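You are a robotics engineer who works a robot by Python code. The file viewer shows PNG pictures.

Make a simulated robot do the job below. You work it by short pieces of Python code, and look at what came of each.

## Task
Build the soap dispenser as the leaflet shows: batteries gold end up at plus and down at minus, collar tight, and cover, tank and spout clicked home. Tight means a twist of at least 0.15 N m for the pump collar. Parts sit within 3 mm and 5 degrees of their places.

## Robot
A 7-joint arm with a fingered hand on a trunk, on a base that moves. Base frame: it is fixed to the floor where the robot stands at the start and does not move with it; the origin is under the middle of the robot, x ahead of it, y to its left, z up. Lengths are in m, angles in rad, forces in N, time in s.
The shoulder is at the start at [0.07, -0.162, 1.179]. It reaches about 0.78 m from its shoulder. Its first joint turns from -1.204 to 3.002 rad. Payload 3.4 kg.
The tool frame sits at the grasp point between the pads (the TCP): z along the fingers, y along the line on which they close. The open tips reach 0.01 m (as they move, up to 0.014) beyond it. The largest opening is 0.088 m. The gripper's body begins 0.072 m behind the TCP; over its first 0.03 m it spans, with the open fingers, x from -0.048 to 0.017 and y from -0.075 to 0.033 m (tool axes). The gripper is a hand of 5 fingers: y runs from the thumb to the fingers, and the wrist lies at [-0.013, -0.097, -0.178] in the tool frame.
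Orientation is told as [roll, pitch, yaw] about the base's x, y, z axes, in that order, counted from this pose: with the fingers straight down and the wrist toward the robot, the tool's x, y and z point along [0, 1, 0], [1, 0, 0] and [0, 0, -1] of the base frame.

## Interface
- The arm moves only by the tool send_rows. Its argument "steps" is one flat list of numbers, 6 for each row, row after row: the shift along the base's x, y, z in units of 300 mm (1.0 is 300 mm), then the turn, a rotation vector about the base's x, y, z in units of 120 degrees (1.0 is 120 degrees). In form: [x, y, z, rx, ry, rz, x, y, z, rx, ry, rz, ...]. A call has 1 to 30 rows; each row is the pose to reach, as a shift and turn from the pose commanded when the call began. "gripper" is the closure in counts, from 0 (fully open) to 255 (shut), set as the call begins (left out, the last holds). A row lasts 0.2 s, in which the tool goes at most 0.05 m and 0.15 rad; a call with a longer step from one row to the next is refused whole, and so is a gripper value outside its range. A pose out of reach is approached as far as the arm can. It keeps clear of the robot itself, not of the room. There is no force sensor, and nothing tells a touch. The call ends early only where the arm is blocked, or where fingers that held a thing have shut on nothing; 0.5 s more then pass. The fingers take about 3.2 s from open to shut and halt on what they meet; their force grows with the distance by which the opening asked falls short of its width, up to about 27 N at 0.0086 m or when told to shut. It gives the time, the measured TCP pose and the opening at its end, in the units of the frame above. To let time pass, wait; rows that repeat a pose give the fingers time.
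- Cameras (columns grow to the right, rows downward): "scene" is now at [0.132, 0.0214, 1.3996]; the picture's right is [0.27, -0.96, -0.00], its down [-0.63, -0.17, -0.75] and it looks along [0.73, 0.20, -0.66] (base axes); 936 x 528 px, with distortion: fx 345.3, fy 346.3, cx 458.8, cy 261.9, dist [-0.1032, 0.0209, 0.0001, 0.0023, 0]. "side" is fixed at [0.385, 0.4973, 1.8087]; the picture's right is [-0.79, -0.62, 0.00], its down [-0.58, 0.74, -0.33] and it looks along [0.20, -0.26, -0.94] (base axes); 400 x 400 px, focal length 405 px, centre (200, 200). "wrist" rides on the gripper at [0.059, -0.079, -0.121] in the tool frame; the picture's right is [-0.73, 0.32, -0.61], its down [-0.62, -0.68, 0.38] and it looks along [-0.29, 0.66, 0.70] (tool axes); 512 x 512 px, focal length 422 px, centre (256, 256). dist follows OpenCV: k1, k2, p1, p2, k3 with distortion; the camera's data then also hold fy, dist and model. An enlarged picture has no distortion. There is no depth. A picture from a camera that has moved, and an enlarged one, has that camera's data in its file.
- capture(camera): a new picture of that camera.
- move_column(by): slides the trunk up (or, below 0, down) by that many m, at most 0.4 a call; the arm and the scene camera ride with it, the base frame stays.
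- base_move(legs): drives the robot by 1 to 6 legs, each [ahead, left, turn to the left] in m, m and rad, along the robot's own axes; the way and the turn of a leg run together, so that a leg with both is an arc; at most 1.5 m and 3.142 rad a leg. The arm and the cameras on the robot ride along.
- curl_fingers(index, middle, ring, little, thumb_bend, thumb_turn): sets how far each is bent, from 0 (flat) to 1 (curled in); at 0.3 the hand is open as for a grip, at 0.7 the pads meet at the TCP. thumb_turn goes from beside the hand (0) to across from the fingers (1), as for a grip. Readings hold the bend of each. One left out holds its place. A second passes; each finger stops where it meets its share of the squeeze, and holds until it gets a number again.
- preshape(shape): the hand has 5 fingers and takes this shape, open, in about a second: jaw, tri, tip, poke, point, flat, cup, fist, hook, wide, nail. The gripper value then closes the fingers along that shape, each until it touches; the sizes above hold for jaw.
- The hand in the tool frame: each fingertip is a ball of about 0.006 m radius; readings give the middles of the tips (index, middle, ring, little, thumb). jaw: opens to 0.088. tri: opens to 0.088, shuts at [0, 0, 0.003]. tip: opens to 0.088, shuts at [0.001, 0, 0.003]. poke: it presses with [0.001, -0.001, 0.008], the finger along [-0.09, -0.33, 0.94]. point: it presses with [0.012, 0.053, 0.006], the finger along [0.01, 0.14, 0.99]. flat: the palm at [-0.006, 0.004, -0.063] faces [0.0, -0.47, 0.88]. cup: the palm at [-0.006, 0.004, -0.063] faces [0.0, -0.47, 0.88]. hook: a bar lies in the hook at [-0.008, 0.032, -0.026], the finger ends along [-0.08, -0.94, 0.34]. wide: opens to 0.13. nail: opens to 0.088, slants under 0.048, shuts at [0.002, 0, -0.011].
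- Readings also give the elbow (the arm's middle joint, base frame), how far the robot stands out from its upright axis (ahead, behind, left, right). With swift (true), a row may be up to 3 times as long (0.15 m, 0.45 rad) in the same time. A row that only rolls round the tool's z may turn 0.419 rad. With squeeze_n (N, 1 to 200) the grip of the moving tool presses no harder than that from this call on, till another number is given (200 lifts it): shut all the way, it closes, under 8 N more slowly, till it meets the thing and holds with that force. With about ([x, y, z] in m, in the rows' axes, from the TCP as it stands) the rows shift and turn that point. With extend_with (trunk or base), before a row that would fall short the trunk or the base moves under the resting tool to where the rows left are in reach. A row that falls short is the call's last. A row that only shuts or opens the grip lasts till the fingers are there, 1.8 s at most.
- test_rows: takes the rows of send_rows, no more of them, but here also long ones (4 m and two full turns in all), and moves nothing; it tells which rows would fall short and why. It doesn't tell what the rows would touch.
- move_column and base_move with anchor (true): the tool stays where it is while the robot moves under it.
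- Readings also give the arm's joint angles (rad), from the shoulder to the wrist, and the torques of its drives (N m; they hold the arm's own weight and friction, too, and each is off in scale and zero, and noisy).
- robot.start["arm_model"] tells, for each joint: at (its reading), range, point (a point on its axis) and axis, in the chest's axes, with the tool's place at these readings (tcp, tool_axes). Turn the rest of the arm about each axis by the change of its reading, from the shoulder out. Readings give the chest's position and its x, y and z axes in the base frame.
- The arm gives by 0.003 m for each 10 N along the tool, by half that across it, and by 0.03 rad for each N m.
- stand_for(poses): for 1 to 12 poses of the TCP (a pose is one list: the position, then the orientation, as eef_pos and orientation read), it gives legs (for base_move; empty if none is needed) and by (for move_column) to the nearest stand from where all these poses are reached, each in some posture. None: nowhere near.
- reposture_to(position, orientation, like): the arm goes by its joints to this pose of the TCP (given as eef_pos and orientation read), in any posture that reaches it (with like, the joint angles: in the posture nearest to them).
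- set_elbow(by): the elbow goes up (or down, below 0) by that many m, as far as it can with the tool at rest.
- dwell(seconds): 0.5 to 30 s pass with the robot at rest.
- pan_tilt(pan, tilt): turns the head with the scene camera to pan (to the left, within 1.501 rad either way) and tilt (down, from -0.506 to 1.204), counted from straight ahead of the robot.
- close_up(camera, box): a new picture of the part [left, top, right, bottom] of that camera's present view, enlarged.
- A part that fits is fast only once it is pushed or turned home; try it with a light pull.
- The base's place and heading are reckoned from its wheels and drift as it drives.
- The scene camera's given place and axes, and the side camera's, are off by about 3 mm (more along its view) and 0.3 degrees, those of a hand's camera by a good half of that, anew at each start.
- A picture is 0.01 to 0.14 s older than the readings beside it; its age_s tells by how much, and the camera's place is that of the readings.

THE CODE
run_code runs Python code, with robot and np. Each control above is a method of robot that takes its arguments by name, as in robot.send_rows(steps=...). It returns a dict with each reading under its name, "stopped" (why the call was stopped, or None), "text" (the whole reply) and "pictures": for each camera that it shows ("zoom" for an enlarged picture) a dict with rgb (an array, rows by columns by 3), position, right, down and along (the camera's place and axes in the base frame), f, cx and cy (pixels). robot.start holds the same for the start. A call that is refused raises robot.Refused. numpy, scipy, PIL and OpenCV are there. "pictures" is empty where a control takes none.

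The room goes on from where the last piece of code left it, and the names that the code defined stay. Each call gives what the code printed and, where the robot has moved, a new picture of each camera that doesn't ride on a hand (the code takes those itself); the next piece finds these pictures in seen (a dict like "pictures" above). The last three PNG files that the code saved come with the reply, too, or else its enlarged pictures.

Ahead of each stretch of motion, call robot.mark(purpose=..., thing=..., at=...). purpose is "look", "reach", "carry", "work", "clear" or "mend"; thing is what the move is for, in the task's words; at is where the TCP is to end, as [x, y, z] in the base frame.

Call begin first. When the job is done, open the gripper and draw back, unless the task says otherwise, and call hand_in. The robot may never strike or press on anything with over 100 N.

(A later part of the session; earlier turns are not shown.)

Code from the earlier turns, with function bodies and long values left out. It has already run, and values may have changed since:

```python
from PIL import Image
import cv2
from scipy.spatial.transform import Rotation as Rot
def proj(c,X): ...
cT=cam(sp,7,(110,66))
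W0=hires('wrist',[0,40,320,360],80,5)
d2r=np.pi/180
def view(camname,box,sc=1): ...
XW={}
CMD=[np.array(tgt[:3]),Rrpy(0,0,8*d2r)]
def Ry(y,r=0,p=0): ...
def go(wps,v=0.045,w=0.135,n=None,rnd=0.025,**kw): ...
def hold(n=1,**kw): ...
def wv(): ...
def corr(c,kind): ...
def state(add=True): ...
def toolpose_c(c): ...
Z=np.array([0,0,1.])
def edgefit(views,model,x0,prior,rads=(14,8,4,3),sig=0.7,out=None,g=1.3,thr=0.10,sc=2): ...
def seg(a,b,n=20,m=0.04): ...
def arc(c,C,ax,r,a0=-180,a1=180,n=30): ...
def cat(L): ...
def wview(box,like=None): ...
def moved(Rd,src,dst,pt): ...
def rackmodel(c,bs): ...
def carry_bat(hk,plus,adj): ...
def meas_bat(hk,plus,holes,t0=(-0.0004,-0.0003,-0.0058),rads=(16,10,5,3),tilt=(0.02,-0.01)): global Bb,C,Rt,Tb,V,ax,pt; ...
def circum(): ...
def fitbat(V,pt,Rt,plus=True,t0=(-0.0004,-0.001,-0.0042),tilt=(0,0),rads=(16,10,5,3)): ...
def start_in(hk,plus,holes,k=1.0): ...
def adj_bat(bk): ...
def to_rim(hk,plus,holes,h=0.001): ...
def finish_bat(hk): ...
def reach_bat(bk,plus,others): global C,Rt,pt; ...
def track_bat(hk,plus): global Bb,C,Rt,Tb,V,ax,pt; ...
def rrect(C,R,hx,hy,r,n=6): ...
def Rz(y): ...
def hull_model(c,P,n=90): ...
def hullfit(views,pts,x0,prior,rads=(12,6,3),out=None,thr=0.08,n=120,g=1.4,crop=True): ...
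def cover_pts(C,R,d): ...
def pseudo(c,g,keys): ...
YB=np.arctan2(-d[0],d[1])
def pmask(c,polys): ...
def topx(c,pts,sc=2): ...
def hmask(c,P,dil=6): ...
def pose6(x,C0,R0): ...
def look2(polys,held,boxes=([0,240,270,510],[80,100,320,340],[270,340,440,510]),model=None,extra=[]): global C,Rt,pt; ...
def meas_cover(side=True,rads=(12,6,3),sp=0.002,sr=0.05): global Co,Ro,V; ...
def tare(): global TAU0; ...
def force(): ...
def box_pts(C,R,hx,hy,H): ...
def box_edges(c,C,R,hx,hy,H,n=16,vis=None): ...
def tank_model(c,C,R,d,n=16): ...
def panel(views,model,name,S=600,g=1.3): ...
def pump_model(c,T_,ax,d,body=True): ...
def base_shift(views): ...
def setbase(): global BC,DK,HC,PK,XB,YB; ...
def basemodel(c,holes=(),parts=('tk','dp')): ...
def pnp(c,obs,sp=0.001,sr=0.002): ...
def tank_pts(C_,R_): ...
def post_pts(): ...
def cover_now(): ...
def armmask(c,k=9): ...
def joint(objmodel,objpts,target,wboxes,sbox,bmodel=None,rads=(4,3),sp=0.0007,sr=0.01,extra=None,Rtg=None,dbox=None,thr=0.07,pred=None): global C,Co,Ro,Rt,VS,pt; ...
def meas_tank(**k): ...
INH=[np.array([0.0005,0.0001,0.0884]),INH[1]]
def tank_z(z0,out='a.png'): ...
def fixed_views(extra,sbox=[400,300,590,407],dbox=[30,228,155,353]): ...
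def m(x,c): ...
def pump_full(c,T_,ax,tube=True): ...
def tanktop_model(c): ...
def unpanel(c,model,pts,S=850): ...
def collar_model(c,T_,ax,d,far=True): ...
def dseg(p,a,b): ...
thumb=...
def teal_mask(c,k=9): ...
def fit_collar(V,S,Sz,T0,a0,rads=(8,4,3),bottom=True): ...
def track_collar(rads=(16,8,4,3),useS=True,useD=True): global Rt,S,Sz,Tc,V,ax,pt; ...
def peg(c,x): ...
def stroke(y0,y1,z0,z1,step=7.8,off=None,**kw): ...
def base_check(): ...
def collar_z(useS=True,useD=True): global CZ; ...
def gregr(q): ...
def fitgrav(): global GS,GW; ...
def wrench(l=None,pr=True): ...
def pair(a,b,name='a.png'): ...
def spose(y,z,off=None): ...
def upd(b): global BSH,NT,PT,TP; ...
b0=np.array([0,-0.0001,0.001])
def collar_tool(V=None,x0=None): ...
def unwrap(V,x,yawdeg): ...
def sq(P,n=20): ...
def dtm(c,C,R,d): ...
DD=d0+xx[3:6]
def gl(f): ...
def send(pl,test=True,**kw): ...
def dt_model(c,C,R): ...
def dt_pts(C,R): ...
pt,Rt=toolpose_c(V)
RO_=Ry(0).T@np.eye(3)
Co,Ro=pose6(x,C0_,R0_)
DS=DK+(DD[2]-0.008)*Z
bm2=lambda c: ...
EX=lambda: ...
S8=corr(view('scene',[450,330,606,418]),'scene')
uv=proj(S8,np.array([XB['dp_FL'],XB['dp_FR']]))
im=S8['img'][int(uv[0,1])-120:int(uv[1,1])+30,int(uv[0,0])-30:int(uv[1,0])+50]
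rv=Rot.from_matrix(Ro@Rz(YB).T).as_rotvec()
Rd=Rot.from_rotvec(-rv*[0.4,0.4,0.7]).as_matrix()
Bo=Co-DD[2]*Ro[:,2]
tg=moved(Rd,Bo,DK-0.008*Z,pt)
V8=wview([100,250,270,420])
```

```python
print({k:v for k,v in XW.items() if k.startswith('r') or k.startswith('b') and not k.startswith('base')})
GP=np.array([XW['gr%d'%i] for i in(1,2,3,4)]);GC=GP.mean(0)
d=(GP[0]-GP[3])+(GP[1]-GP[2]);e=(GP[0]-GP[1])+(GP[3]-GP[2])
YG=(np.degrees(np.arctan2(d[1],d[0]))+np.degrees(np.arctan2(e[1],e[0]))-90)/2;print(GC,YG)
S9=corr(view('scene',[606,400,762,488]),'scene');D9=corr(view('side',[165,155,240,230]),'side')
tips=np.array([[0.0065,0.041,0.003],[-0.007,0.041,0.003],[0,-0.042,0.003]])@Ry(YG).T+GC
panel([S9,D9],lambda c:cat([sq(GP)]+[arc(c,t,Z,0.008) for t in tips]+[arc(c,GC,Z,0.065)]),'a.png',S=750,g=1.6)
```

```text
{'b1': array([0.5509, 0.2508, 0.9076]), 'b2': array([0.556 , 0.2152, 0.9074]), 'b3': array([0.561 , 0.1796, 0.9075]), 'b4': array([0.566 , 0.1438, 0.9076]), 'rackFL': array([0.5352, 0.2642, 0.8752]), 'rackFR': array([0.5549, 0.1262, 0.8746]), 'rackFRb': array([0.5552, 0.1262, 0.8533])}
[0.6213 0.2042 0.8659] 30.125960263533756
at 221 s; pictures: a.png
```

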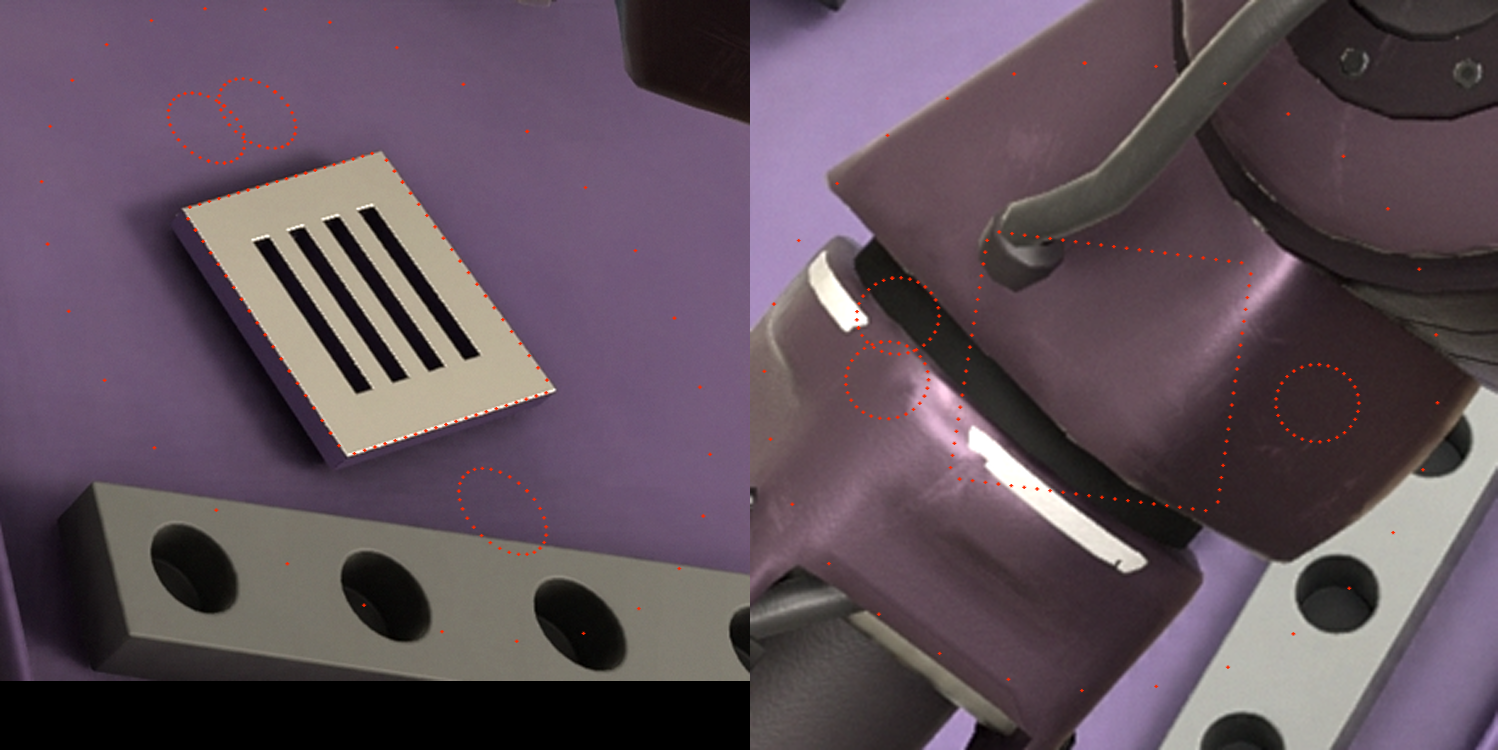

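```python
robot.mark(purpose='clear',thing='drip tray',at=[float(DK[0]),float(DK[1]),0.95])
p_=CMD[0]+0.0016*Z;R_=CMD[1]
send([(p_-0.0008*Z,R_)]+[(p_,R_)]*3,gripper=70,test=False)
robot.mark(purpose='reach',thing='grid',at=[float(v) for v in GC])
Rg=Ry(YG)
go([(CMD[0]+0.055*Z,Ry(0)),(GC+0.08*Z,Rg),(GC+0.025*Z,Rg)],rnd=0.03)
state();wrench()
GH=0.0259
def gr_model(c,C,R,T=0.008):
    return box_edges(c,C-T*R[:,2],R,GH,GH,T,n=20)
V=wview([40,150,360,470]);S=corr(view('scene',[590,380,754,473]),'scene')
panel([V,S],lambda c:gr_model(c,GC,Rz(YG*d2r)),'a.png',S=700,g=1.6)
S10=corr(view('scene',[446,325,602,413]),'scene');D10=corr(view('side',[70,222,137,289]),'side')
b=base_check()
for v in(S10,D10): v['mask']=teal_mask(v,6)
def dt_top(c,C,R): return cat([sq(box_pts(C,R,DD[0],DD[0],0)[4:],20),sq(box_pts(C,R,DD[1],DD[1],0)[4:],16)])
x=edgefit([S10,D10],lambda x,c:dt_top(c,*pose6(x,DS,Rz(YB))),np.zeros(6),lambda x:np.r_[x[:3]/[0.001,0.001,0.002],x[3:]/0.02],rads=(5,3),thr=0.06)
DN,DR=pose6(x,DS,Rz(YB))
panel([S10,D10],lambda c:cat([dt_top(c,DN,DR),sq([XB['dp'+s] for s in('_FL','_FR','_BR','_BL')])]),'b.png',S=700,g=1.6)
```

```text
t 222.7 pos [0.6731, 0.4717, 0.9021] rpy(deg) [ 0.86  0.06 -1.49] w 0.0651 stop None
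   q [1.351, 0.351, -1.913, 1.702, 0.599, -1.201, 1.737] tau [11.02, 0.79, 4.89, 0.43, -0.4, -0.04, 0.03] chest [0.1574, 0.4644, 1.2596]
{"joints allow a turn about the tool's z of": [1.571, -1.047]}
t 225.4 pos [0.6202, 0.2031, 0.8938] rpy(deg) [ 0.   -0.23 30.25] w 0.0651 stop None
   q [1.468, 1.176, -2.129, 1.808, 0.979, -0.332, 0.499] tau [6.99, 1.88, 5.09, 0.29, -0.09, 0.35, 0.09] chest [0.1566, 0.4641, 1.2572]
{"joints allow a turn about the tool's z of": [1.222, 0.0]}
tool [0.6201 0.2029 0.8925] err mm [-1.16 -1.36  1.57] rot err mrad [ 2.2 -3.1 -0.7]
tips [[0.0069, 0.0376, 0.0052], [-0.0071, 0.0387, 0.0029], [-0.0212, -0.0053, -0.0453], [-0.0304, -0.0064, -0.052], [0.0005, -0.0385, 0.0029]] [0.41, 0.41, 0.95, 0.96, 0.4, 0.99]
t 225.4 F [-0.2 -0.2  0.5] Mz -0.086 +- 0.081
base moved (mm, mm, mrad): edges 419 med px 0.25 inl 0.97 x*1e3 [-0.19 -0.22  1.32] sd [0.06 0.05 0.86]
edges 285 med px 0.22 inl 0.86 x*1e3 [ 0.79 -0.4   0.19 -1.55  0.52  2.5 ] sd [0.14 0.05 0.27 7.9  3.54 3.19]
at 225 s; pictures: scene, side, a.png, b.png
```

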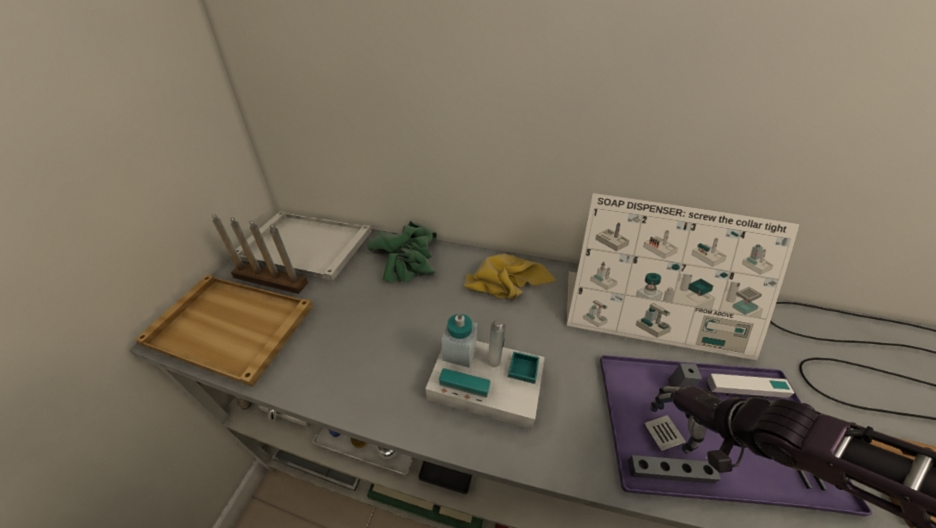

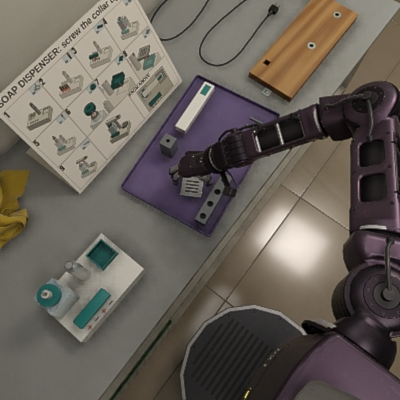

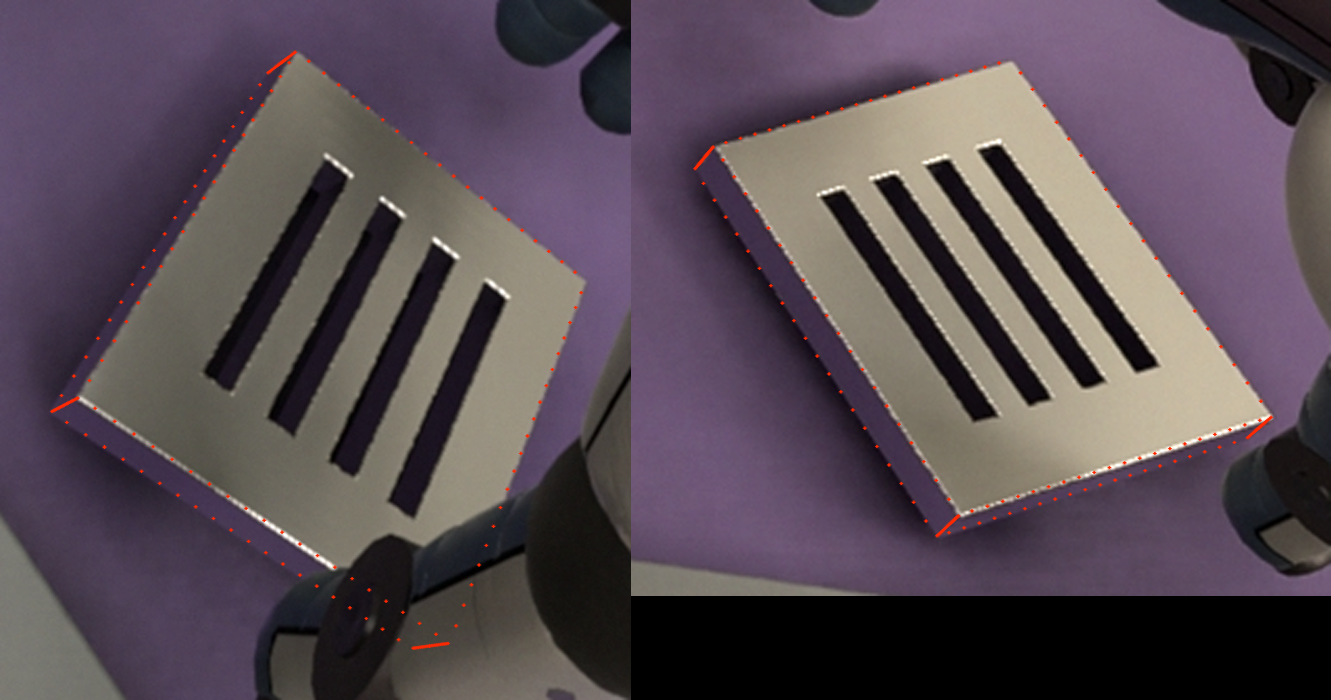

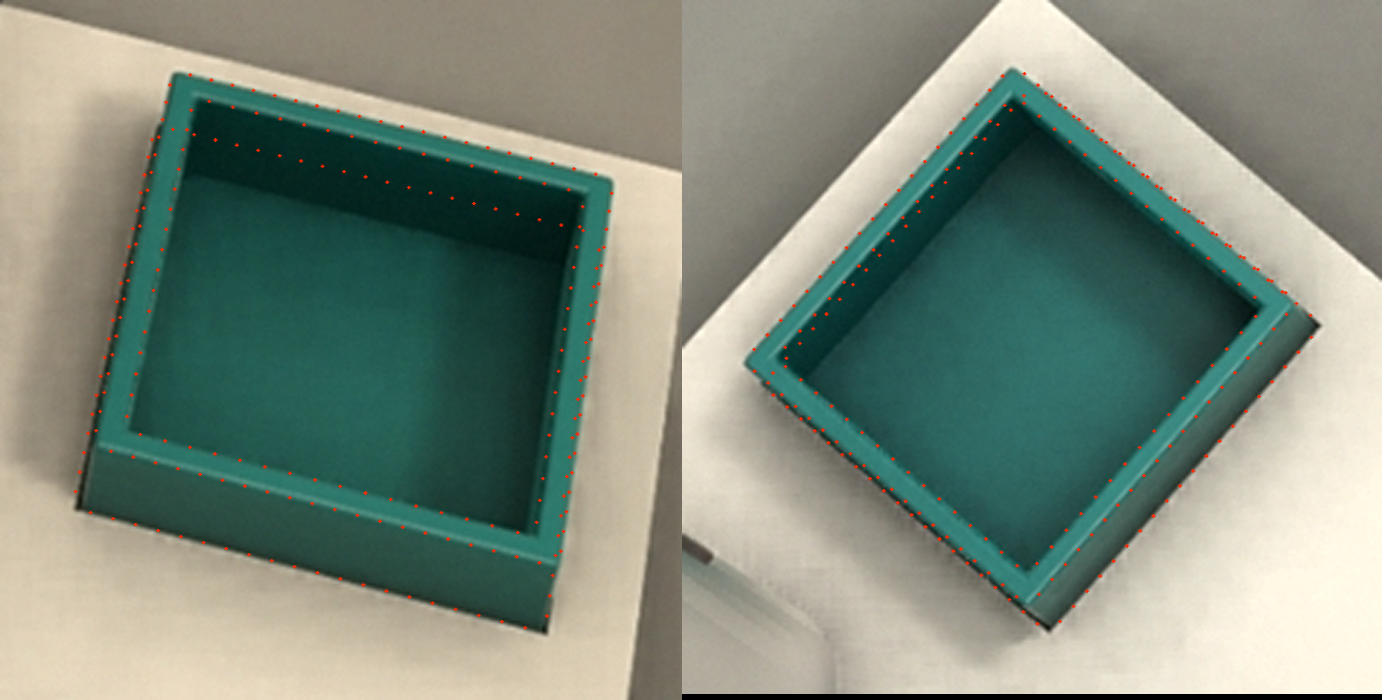

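```python
def grm(c,C,R,d,low=True):
    h,T,L,w,pi_=d
    E=[box_edges(c,C-T*R[:,2],R,h,h,T,n=20) if low else sq(box_pts(C,R,h,h,0)[4:],20)]
    for k in(-1.5,-0.5,0.5,1.5):
        P=box_pts(C+k*pi_*R[:,1],R,L,w,0)[4:];E+=[seg(P[0],P[1],10),seg(P[2],P[3],10),seg(P[1],P[2],3),seg(P[3],P[0],3)]
    return cat(E)
for v in(V,S,cT,W0): v['mask']=np.zeros(v['img'].shape[:2],bool)
V['mask']=pmask(V,[thumb])
d0=np.array([0.0259,0.008,0.016,0.002,0.009])
xx=edgefit([V,S,cT],lambda x,c:grm(c,GC+x[:3]*(c is V)+x[8:11],Rz(YG*d2r+x[11]),d0+x[3:8]),np.zeros(12),lambda x:np.r_[x[:3]/0.002,x[3:8]/0.001,x[8:11]/0.0005,x[11]/0.01],rads=(5,4,3),thr=0.06)
GD=d0+xx[3:8];print(GD*1e3)
panel([V,S,cT],lambda c:grm(c,GC+xx[:3]*(c is V)+xx[8:11],Rz(YG*d2r+xx[11]),GD),'a.png',S=520,g=1.4)
pt,Rt=toolpose_c(V);Cw=GC+xx[:3]+xx[8:11]
pg=CMD[0]+(Cw-Rg@np.array([0,-0.0003,-0.0006])-pt);print(pg,Cw,pt)
```

```text
edges 741 med px 0.16 inl 0.93 x*1e3 [-0.3  -0.14  0.41  0.03 -0.31 -0.08 -0.04  0.01 -0.23  0.06  0.13 -1.37] sd [0.17 0.08 0.31 0.03 0.16 0.06 0.03 0.03 0.08 0.08 0.19 1.31]
[25.9269  7.6928 15.9195  1.9641  9.0057]
[0.6222 0.2057 0.8643] [0.6208 0.2042 0.8664] [0.6201 0.2029 0.8925]
at 225 s; pictures: a.png
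```

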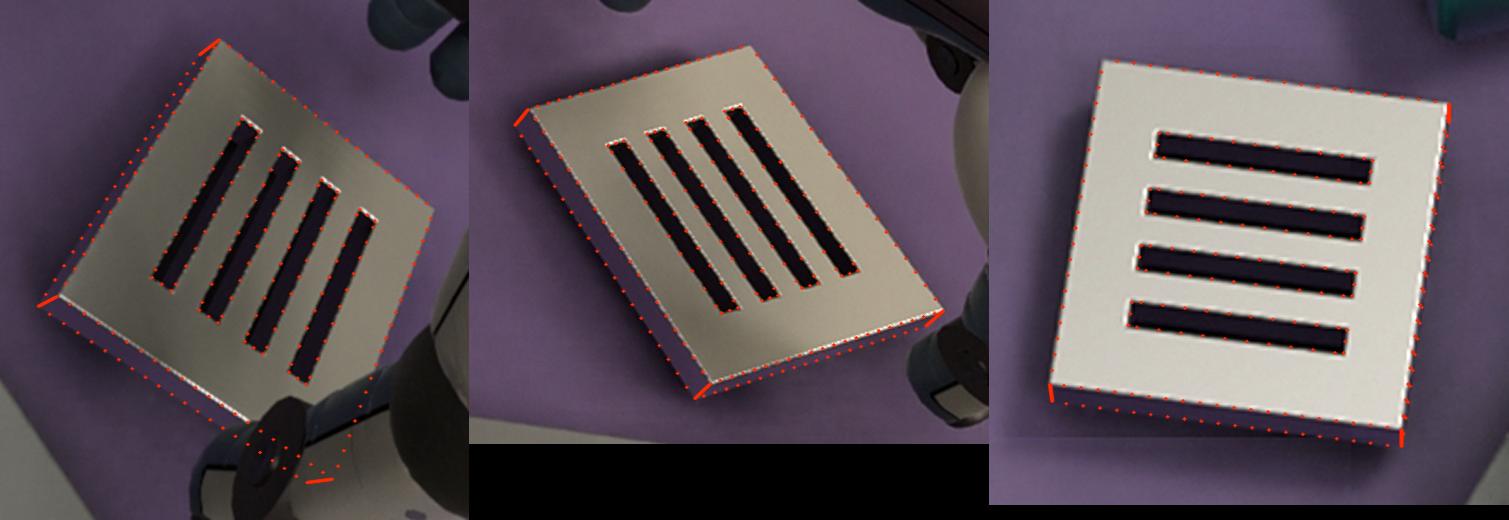

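```python
pg=pg+np.array([-0.0002,-0.0003,0.0005])
go([(pg,Rg)],n=4)
p,R=state();w=wrench()
assert abs(p[2]-0.8655)<0.0018 and w[2]>-3
hold(6,gripper=255,squeeze_n=12)
p,R=state();wrench()
def gr_model(c,C,R): return grm(c,C,R,GD,False)
def gr_pts(C,R): return box_pts(C-0.008*R[:,2],R,GD[0],GD[0],0.008)
V=wview([70,180,360,470]);V['mask']=pmask(V,[thumb]);pt,Rt=toolpose_c(V)
C0_=pt+Rt@np.array([0,0,-0.0006]);R0_=Rt@RO_
x=edgefit([V],lambda x,c:gr_model(c,*pose6(x,C0_,R0_)),np.zeros(6),lambda x:np.r_[x[:3]/0.002,x[3:]/0.02],rads=(8,5,3),thr=0.06)
Co,Ro=pose6(x,C0_,R0_);INH[0]=Rt.T@(Co-pt);INH[1]=Rt.T@Ro;print(INH[0],Co)
panel([V],lambda c:gr_model(c,Co,Ro),'a.png',S=800,g=1.6)
```

```text
t 226.6 pos [0.6219, 0.2048, 0.8662] rpy(deg) [ 0.   -0.11 30.14] w 0.0651 stop None
   q [1.349, 1.133, -2.073, 1.735, 0.887, -0.288, 0.569] tau [7.09, 2.31, 4.85, 0.24, -0.11, 0.4, 0.1] chest [0.156, 0.4637, 1.2581]
{"joints allow a turn about the tool's z of": [1.222, 0.0]}
tool [0.6222 0.2047 0.8648] err mm [ 0.24 -0.66 -0.01] rot err mrad [ 1.2 -3.8 -0.1]
tips [[0.0069, 0.0376, 0.0052], [-0.0071, 0.0387, 0.0029], [-0.0212, -0.0053, -0.0453], [-0.0304, -0.0064, -0.052], [0.0005, -0.0385, 0.0029]] [0.41, 0.41, 0.95, 0.96, 0.4, 0.99]
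t 226.6 F [ 1.   0.3 -1. ] Mz -0.088 +- 0.080
t 228.9 pos [0.6219, 0.205, 0.8664] rpy(deg) [ 0.   -0.23 30.14] w 0.0451 stop None
   q [1.349, 1.133, -2.073, 1.737, 0.885, -0.29, 0.569] tau [7.47, 2.77, 4.48, 0.39, -0.01, 0.37, 0.05] chest [0.1561, 0.4638, 1.2581]
{"joints allow a turn about the tool's z of": [1.222, 0.0]}
tool [0.6222 0.2049 0.8649] err mm [ 0.23 -0.5   0.15] rot err mrad [ 1.3 -4.5  0.3]
tips [[0.0082, 0.0279, 0.0041], [-0.0067, 0.0281, 0.0037], [-0.0213, -0.0045, -0.0534], [-0.0313, -0.0049, -0.0579], [0.0, -0.0309, 0.003]] [0.5, 0.5, 1.0, 1.0, 0.48, 1.0]
t 228.9 F [-1.  -0.8  1.1] Mz 0.026 +- 0.079
edges 133 med px 0.11 inl 0.99 x*1e3 [-1.53 -0.53  0.42 -4.58  1.56 -5.38] sd [0.29 0.05 0.37 5.63 6.01 2.67]
[ 0.0003 -0.0016 -0.001 ] [0.6207 0.2044 0.8659]
at 229 s; pictures: scene, side, a.png
```

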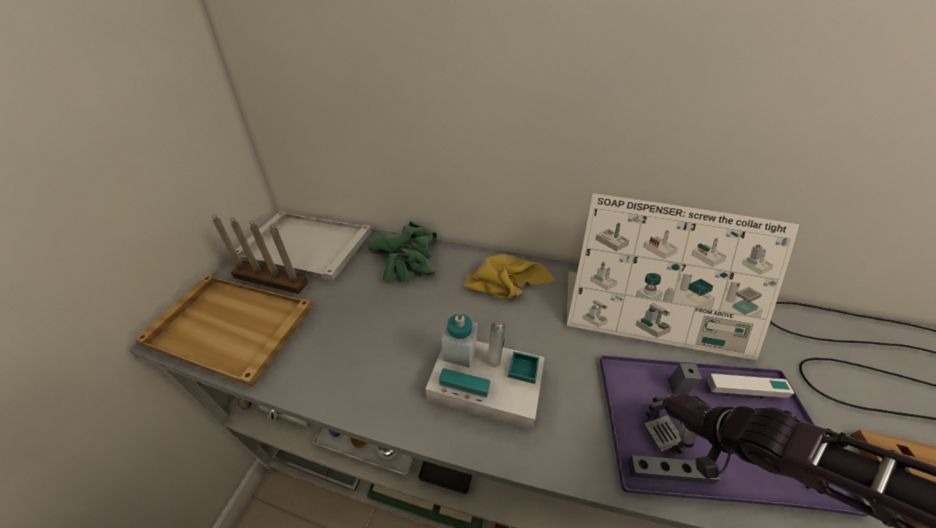

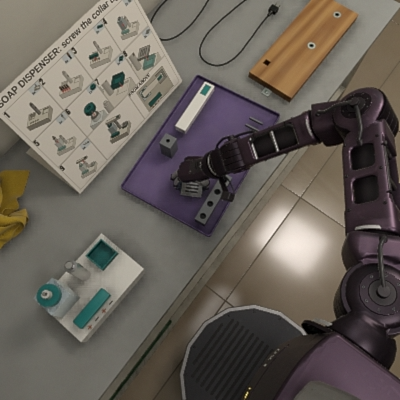

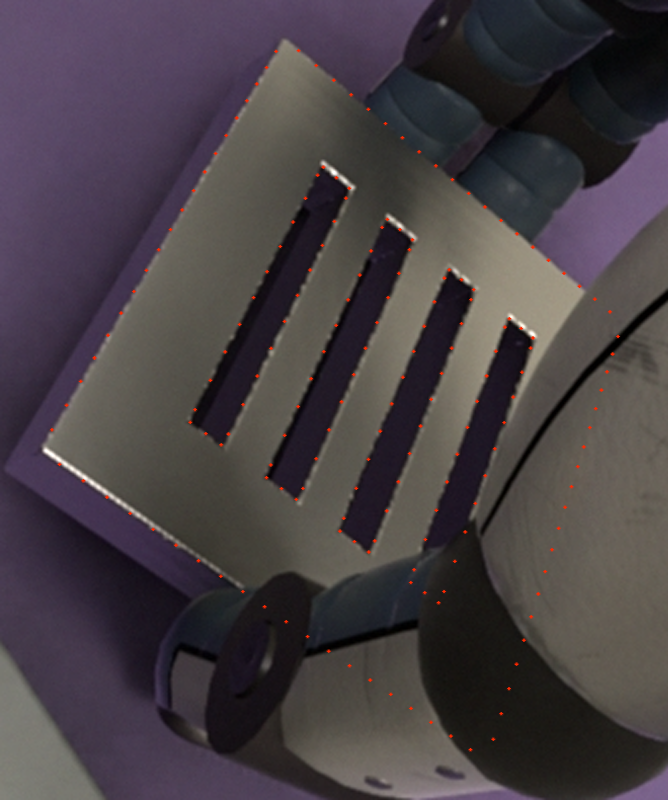

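```python
SPS=corr(view('scene',[672,342,828,430]),'scene');SPD=corr(view('side',[160,72,230,142]),'side')
upd(b-b0)
GS_=DN+0.008*Z
robot.mark(purpose='carry',thing='grid',at=[float(v) for v in GS_])
YN=YB+0.002
Rp=Ry(YN/d2r+0.2);ph=GS_+0.013*Z-Rp@INH[0]
go([(CMD[0]+0.08*Z,Ry(YG-2)),(ph+np.array([0,0,0.04]),Rp),(ph,Rp)],rnd=0.03)
state();wrench()
bm3=lambda c:cat([basemodel(c,(),()),seg(XB['dp_FL'],XB['dp_FR'],20),seg(XB['dp_FL'],XB['dp_BL'],20),dt_top(c,DN,Rz(YN))])
joint(gr_model,gr_pts,GS_,[[0,160,340,500]],[456,318,592,395],bmodel=bm3,extra=EX(),rads=(6,4,3),sp=0.001,sr=0.03,thr=0.06,Rtg=Rz(YN))
V8=wview([100,250,270,420]);Image.fromarray(np.clip(cv2.resize(V8['img'],None,fx=1.7,fy=1.7,interpolation=cv2.INTER_CUBIC)*2.3,0,255).astype(np.uint8)).save('b.png')
```

```text
PK [0.6734 0.5987 0.8914] DK [0.6712 0.4708 0.8914] post [0.6726 0.5289 1.011 ] yaw -1.023118106332603
NT [0.6734 0.5989 0.9773]
t 231.6 pos [0.675, 0.4711, 0.9218] rpy(deg) [-0.06  0.06 -0.52] w 0.0449 stop None
   q [1.41, 0.351, -1.92, 1.731, 0.651, -1.216, 1.716] tau [11.1, 1.09, 5.13, -0.02, -0.53, 0.05, 0.05] chest [0.158, 0.4652, 1.259]
{"joints allow a turn about the tool's z of": [1.571, -0.873]}
tool [0.6747 0.4712 0.9228] err mm [0.92 1.04 0.22] rot err mrad [-0.6  2.3  1.6]
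tips [[0.0082, 0.0279, 0.0041], [-0.0082, 0.0285, 0.0027], [-0.0215, -0.0037, -0.0551], [-0.0313, -0.005, -0.059], [0.0, -0.0309, 0.003]] [0.5, 0.5, 1.0, 1.0, 0.48, 1.0]
t 231.6 F [ 1.2 -0.2 -0.8] Mz 0.092 +- 0.065
edges 87 med px 0.18 inl 0.92 x*1e3 [ 0.26 -0.21 -0.81 -0.03  0.83  0.09] sd [0.31 0.3  0.42 1.75 1.81 1.57]
dP [ 0.1  0.3 -0.1] tool [0.6749 0.4713 0.9218] err [ 1.18  1.17 -0.71]
edges 48 med px 0.05 inl 1.0 x*1e3 [-0.08  0.03 -0.08  0.02  0.08  0.01] sd [0.29 0.23 0.36 0.35 0.33 0.38]
edges 148 med px 0.14 inl 0.95 x*1e3 [ -0.05  -0.21  -0.1   12.87  -0.15 -10.85] sd [0.16 0.1  0.23 6.64 4.51 3.19]
in tool [ 0.0001 -0.0016 -0.0009] rot vs target deg [ 0.52  0.38 -0.63] offset mm [ 1.13  0.96 12.19]
at 232 s; pictures: scene, side, a.png, b.png
```

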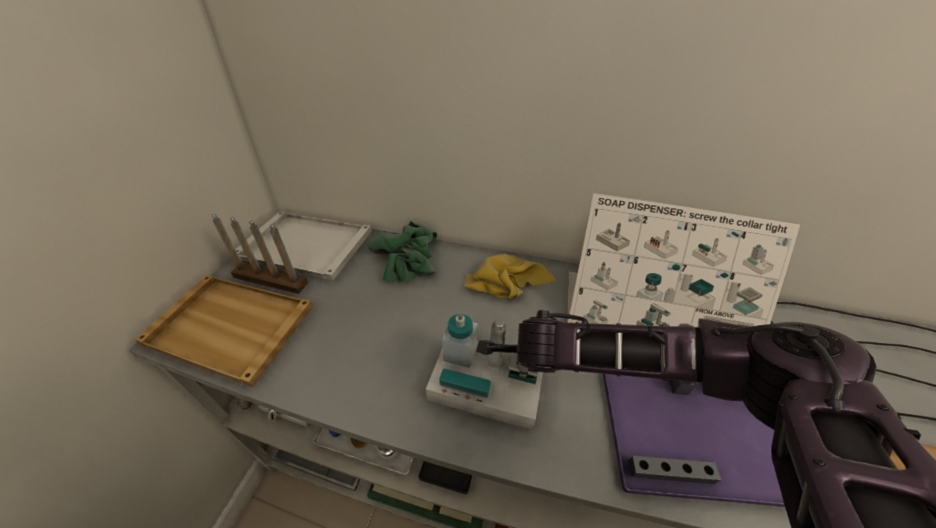

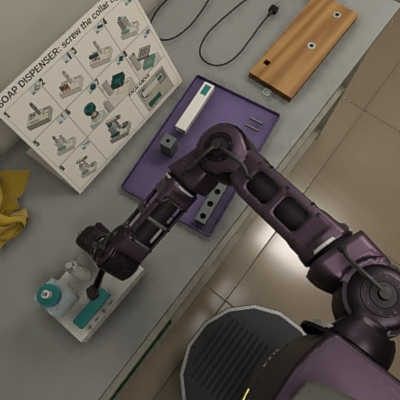

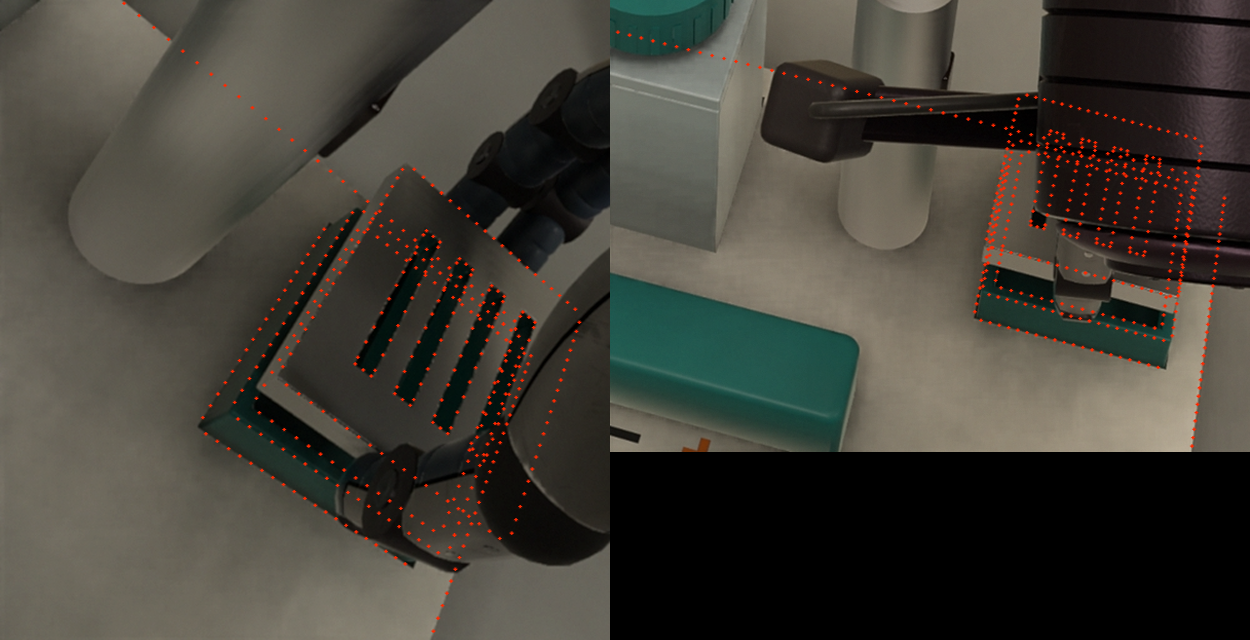

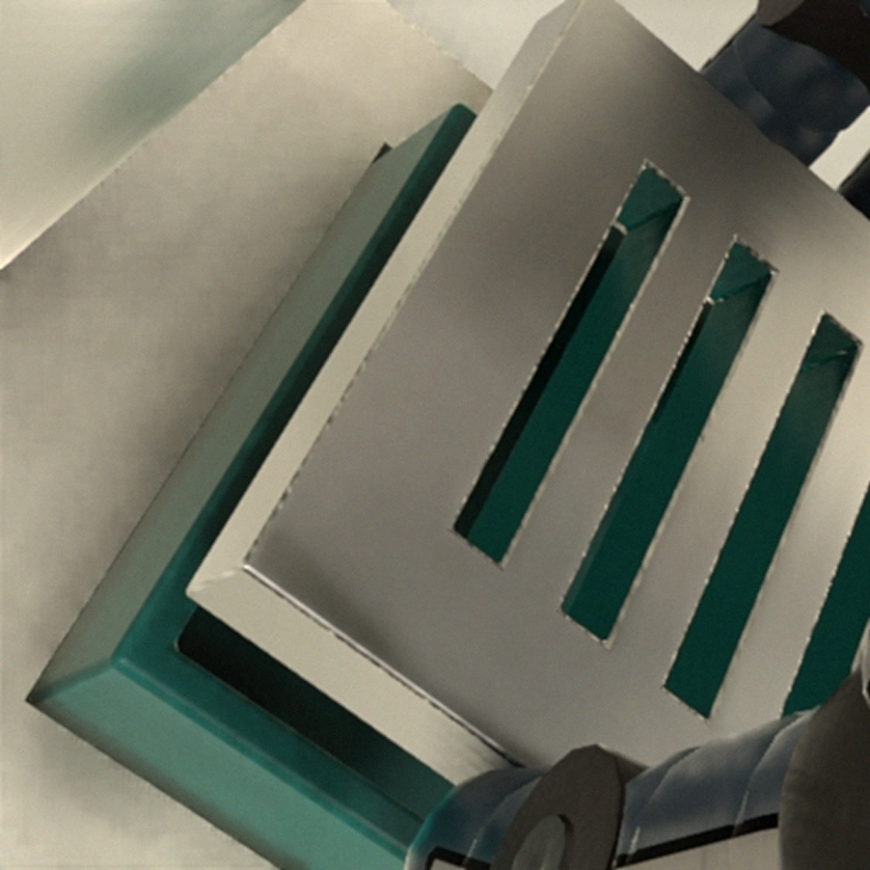

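```python
rv=Rot.from_matrix(Ro@Rz(YN).T).as_rotvec();Rd=Rot.from_rotvec(-rv*[0.7,0.7,1]).as_matrix()
tg=moved(Rd,Co,GS_+0.0065*Z+[0.0001,0.0002,0],pt);print(tg[0]-CMD[0])
go([tg],n=3)
state();wrench()
joint(gr_model,gr_pts,GS_,[[0,160,340,500]],[456,318,592,395],bmodel=bm3,extra=EX(),rads=(4,3),sp=0.0005,sr=0.01,thr=0.06,Rtg=Rz(YN))
```

```text
[-0.001  -0.0007 -0.0057]
t 232.5 pos [0.6726, 0.4703, 0.9173] rpy(deg) [-0.46 -0.46  0.06] w 0.0454 stop None
   q [1.398, 0.353, -1.929, 1.735, 0.623, -1.216, 1.723] tau [11.09, 1.01, 5.06, 0.4, -0.51, 0.0, 0.08] chest [0.158, 0.4652, 1.2589]
{"joints allow a turn about the tool's z of": [1.571, -1.047]}
tool [0.6734 0.4715 0.9172] err mm [0.64 2.12 0.34] rot err mrad [ 1.3 -4.2  1.7]
tips [[0.0068, 0.0285, 0.0026], [-0.0082, 0.0285, 0.0027], [-0.0215, -0.0037, -0.0551], [-0.0313, -0.005, -0.059], [0.0, -0.0309, 0.003]] [0.5, 0.5, 1.0, 1.0, 0.48, 1.0]
t 232.5 F [ 0.  -0.4 -0.1] Mz 0.059 +- 0.066
edges 74 med px 0.11 inl 0.95 x*1e3 [ 0.21 -0.11 -0.26  0.03  0.42  0.12] sd [0.31 0.29 0.41 1.77 1.82 1.65]
dP [-0.  -1.   0.4] tool [0.6735 0.4704 0.9173] err [0.79 0.99 0.46]
edges 37 med px 0.11 inl 1.0 x*1e3 [-0.08  0.12 -0.14  0.04  0.12  0.09] sd [0.29 0.23 0.35 0.35 0.33 0.38]
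edges 148 med px 0.18 inl 0.93 x*1e3 [-0.1  -0.26  0.17  1.43  1.6   7.06] sd [0.15 0.09 0.2  5.61 4.07 3.05]
in tool [-0.0002 -0.0017 -0.0011] rot vs target deg [ 0.35 -0.18  0.41] offset mm [-0.4  -0.24  7.84]
at 233 s; pictures: scene, side, a.png
```

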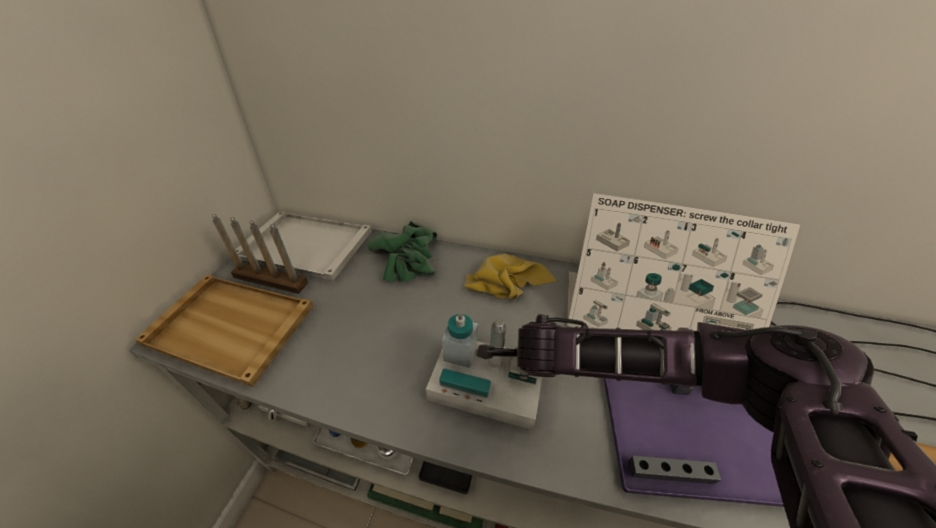

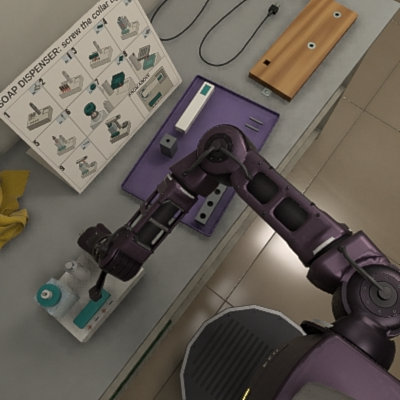

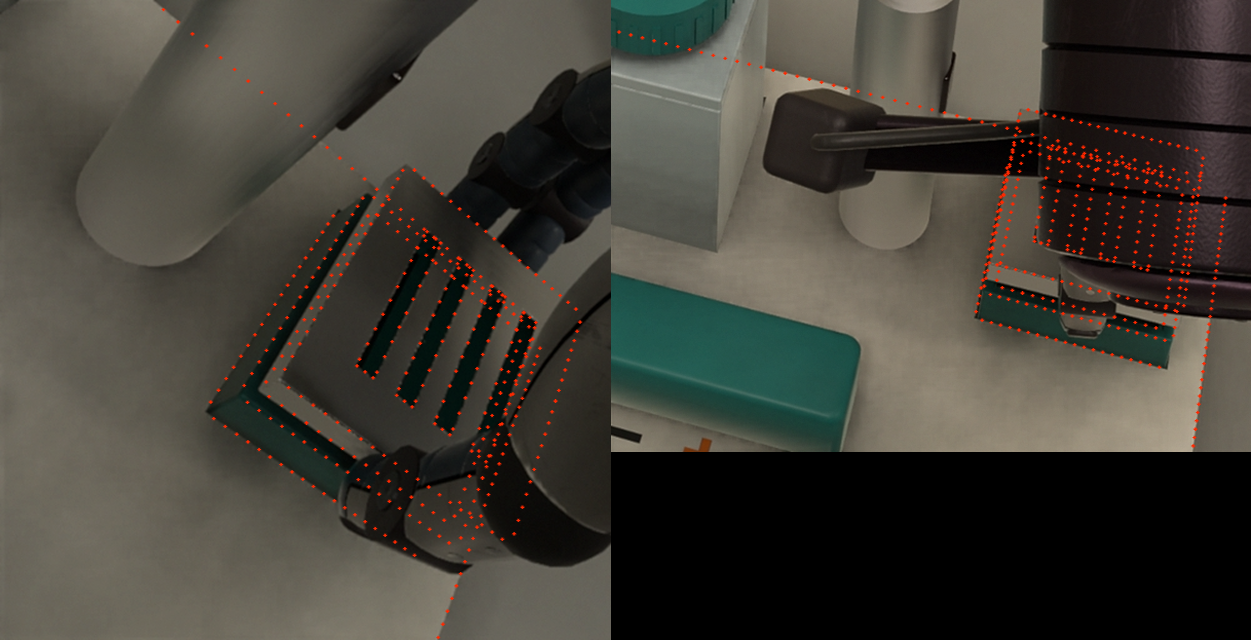

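```python
rv=Rot.from_matrix(Ro@Rz(YN).T).as_rotvec();Rd=Rot.from_rotvec(-rv*[0.3,0.3,0.7]).as_matrix()
tg=moved(Rd,Co,GS_+[-0.0002,0.0001,0],pt);print(tg[0]-CMD[0])
send([(tg[0]+dz*Z,tg[1]) for dz in(0.0065,0.005,0.0032,0.0013,0.0)])
state();wrench()
joint(gr_model,gr_pts,GS_,[[0,160,340,500]],[456,318,592,395],bmodel=bm3,extra=EX(),rads=(4,3),sp=0.0005,sr=0.01,thr=0.06,Rtg=Rz(YN))
V8=wview([100,250,270,420]);Image.fromarray(np.clip(cv2.resize(V8['img'],None,fx=1.7,fy=1.7,interpolation=cv2.INTER_CUBIC)*2.3,0,255).astype(np.uint8)).save('b.png')
```

```text
[ 0.0002  0.0003 -0.0078]
t 233.7 pos [0.675, 0.4702, 0.9109] rpy(deg) [-0.46 -0.34 -0.06] w 0.0454 stop None
   q [1.384, 0.349, -1.93, 1.719, 0.613, -1.206, 1.723] tau [11.21, 0.32, 4.99, 0.37, -0.46, -0.05, 0.06] chest [0.1581, 0.4652, 1.2589]
{"joints allow a turn about the tool's z of": [1.571, -1.047]}
tool [0.6724 0.4703 0.9109] err mm [-0.5   0.53  1.9 ] rot err mrad [ 1.8 -4.4  4.2]
tips [[0.0068, 0.0285, 0.0026], [-0.0082, 0.0285, 0.0027], [-0.0215, -0.0037, -0.0551], [-0.0313, -0.005, -0.059], [0.0, -0.0309, 0.003]] [0.5, 0.5, 1.0, 1.0, 0.48, 1.0]
t 233.7 F [ 0.  -0.1 -0. ] Mz 0.012 +- 0.065
edges 50 med px 0.25 inl 0.96 x*1e3 [ 0.32 -0.11 -0.76 -0.15 -0.11 -0.04] sd [0.33 0.29 0.46 1.86 1.91 1.79]
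dP [ 0.7 -0.1  0.7] tool [0.6735 0.4701 0.9109] err [0.58 0.32 1.9 ]
edges 48 med px 0.19 inl 1.0 x*1e3 [-0.12  0.07 -0.17  0.01  0.16  0.06] sd [0.29 0.23 0.35 0.35 0.33 0.38]
edges 147 med px 0.13 inl 0.93 x*1e3 [ 0.02 -0.02 -0.03 -0.05 -0.19  1.52] sd [0.15 0.1  0.21 5.56 4.17 2.99]
in tool [-0.0002 -0.0017 -0.0011] rot vs target deg [ 0.27 -0.18  0.35] offset mm [-0.39 -0.58  1.41]
at 234 s; pictures: scene, side, a.png, b.png
```

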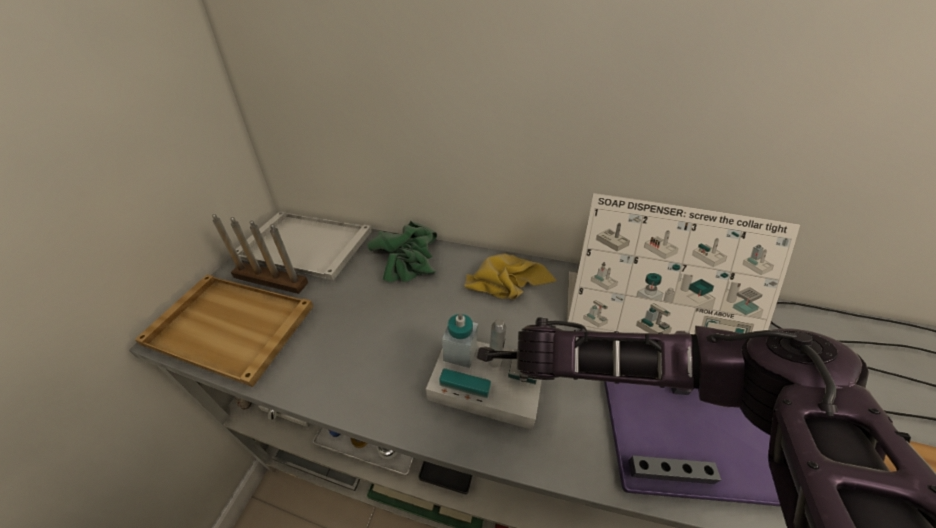

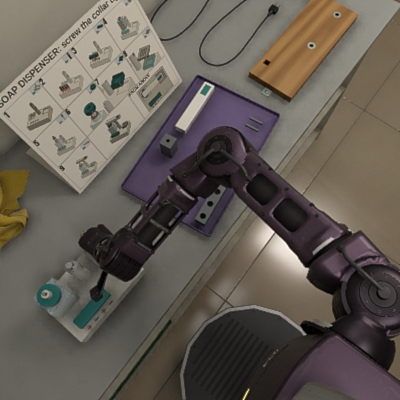

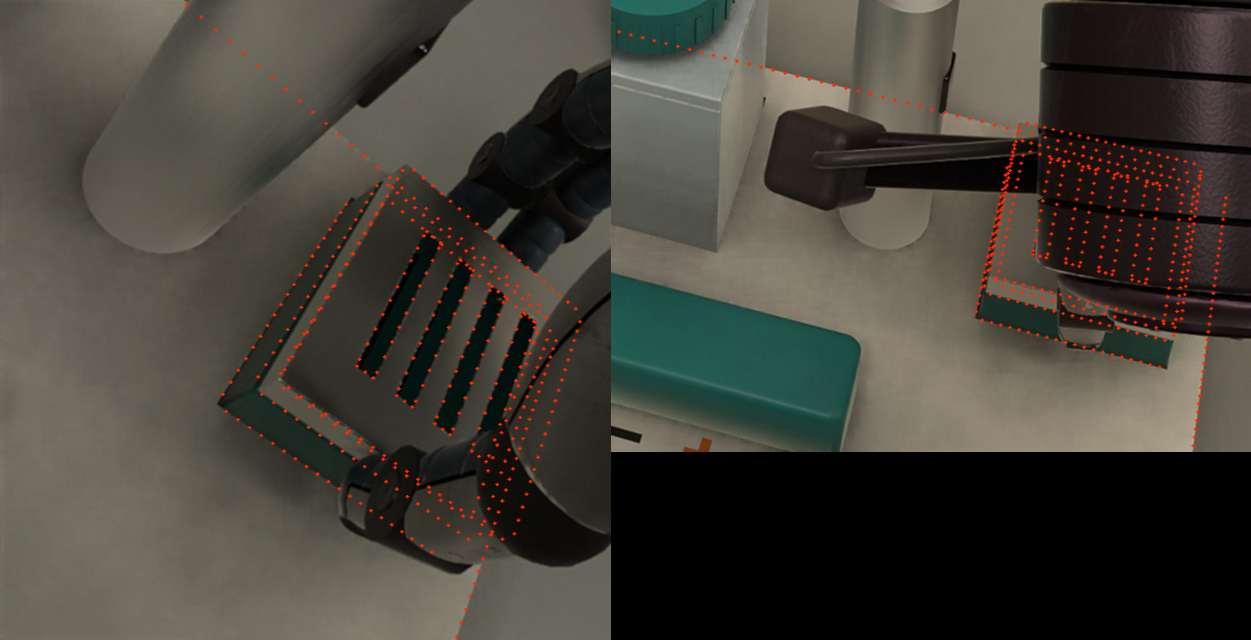

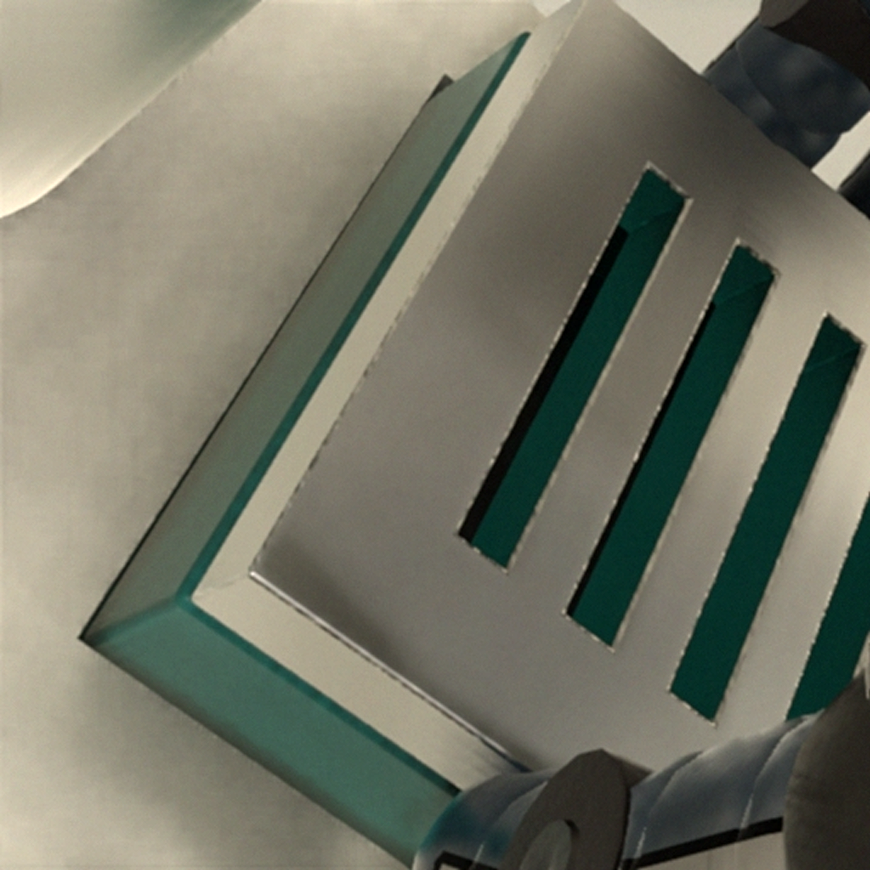

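```python
PP=np.array([XW['patch_'+k] for k in('BL','FL','FR','BR')]);print(PP)
SC0=np.array([0.750,0.028,0.888]);SD0=np.array([0.0145,0.078,0.020])
def spm(c,C,R,d):
    c.pop(('vis',round(d[2],2),round(d[1],2)),None)
    return box_edges(c,C-d[2]*R[:,2],R,d[0],d[1],d[2],n=24)
panel([SPS,SPD],lambda c:cat([spm(c,SC0,Rz(8*d2r),SD0),sq(PP,8)]),'a.png',S=760,g=1.4)
ok=[]
for nm in ['ca','cb','cc','S1','S2','S3','S4','W0','W1','W2','W3','W6']:
    c=globals()[nm];uv=proj(c,SC0[None])[0];h,w_=c['img'].shape[:2]
    if 0<uv[0]<w_ and 0<uv[1]<h: ok.append(nm)
print(ok)
panel([globals()[n] for n in ok[:2]],lambda c:cat([spm(c,SC0,Rz(8*d2r),SD0),sq(PP,8)]),'b.png',S=760,g=1.4)
panel([globals()[n] for n in ok[2:4]],lambda c:cat([spm(c,SC0,Rz(8*d2r),SD0),sq(PP,8)]),'c.png',S=760,g=1.4)
```

```text
[[ 0.7653 -0.0106  0.8887]
 [ 0.748  -0.0129  0.8884]
 [ 0.7524 -0.0466  0.8886]
 [ 0.7708 -0.0446  0.888 ]]
['cb', 'cc', 'S2', 'S4', 'W0']
at 234 s; pictures: a.png, b.png, c.png
```

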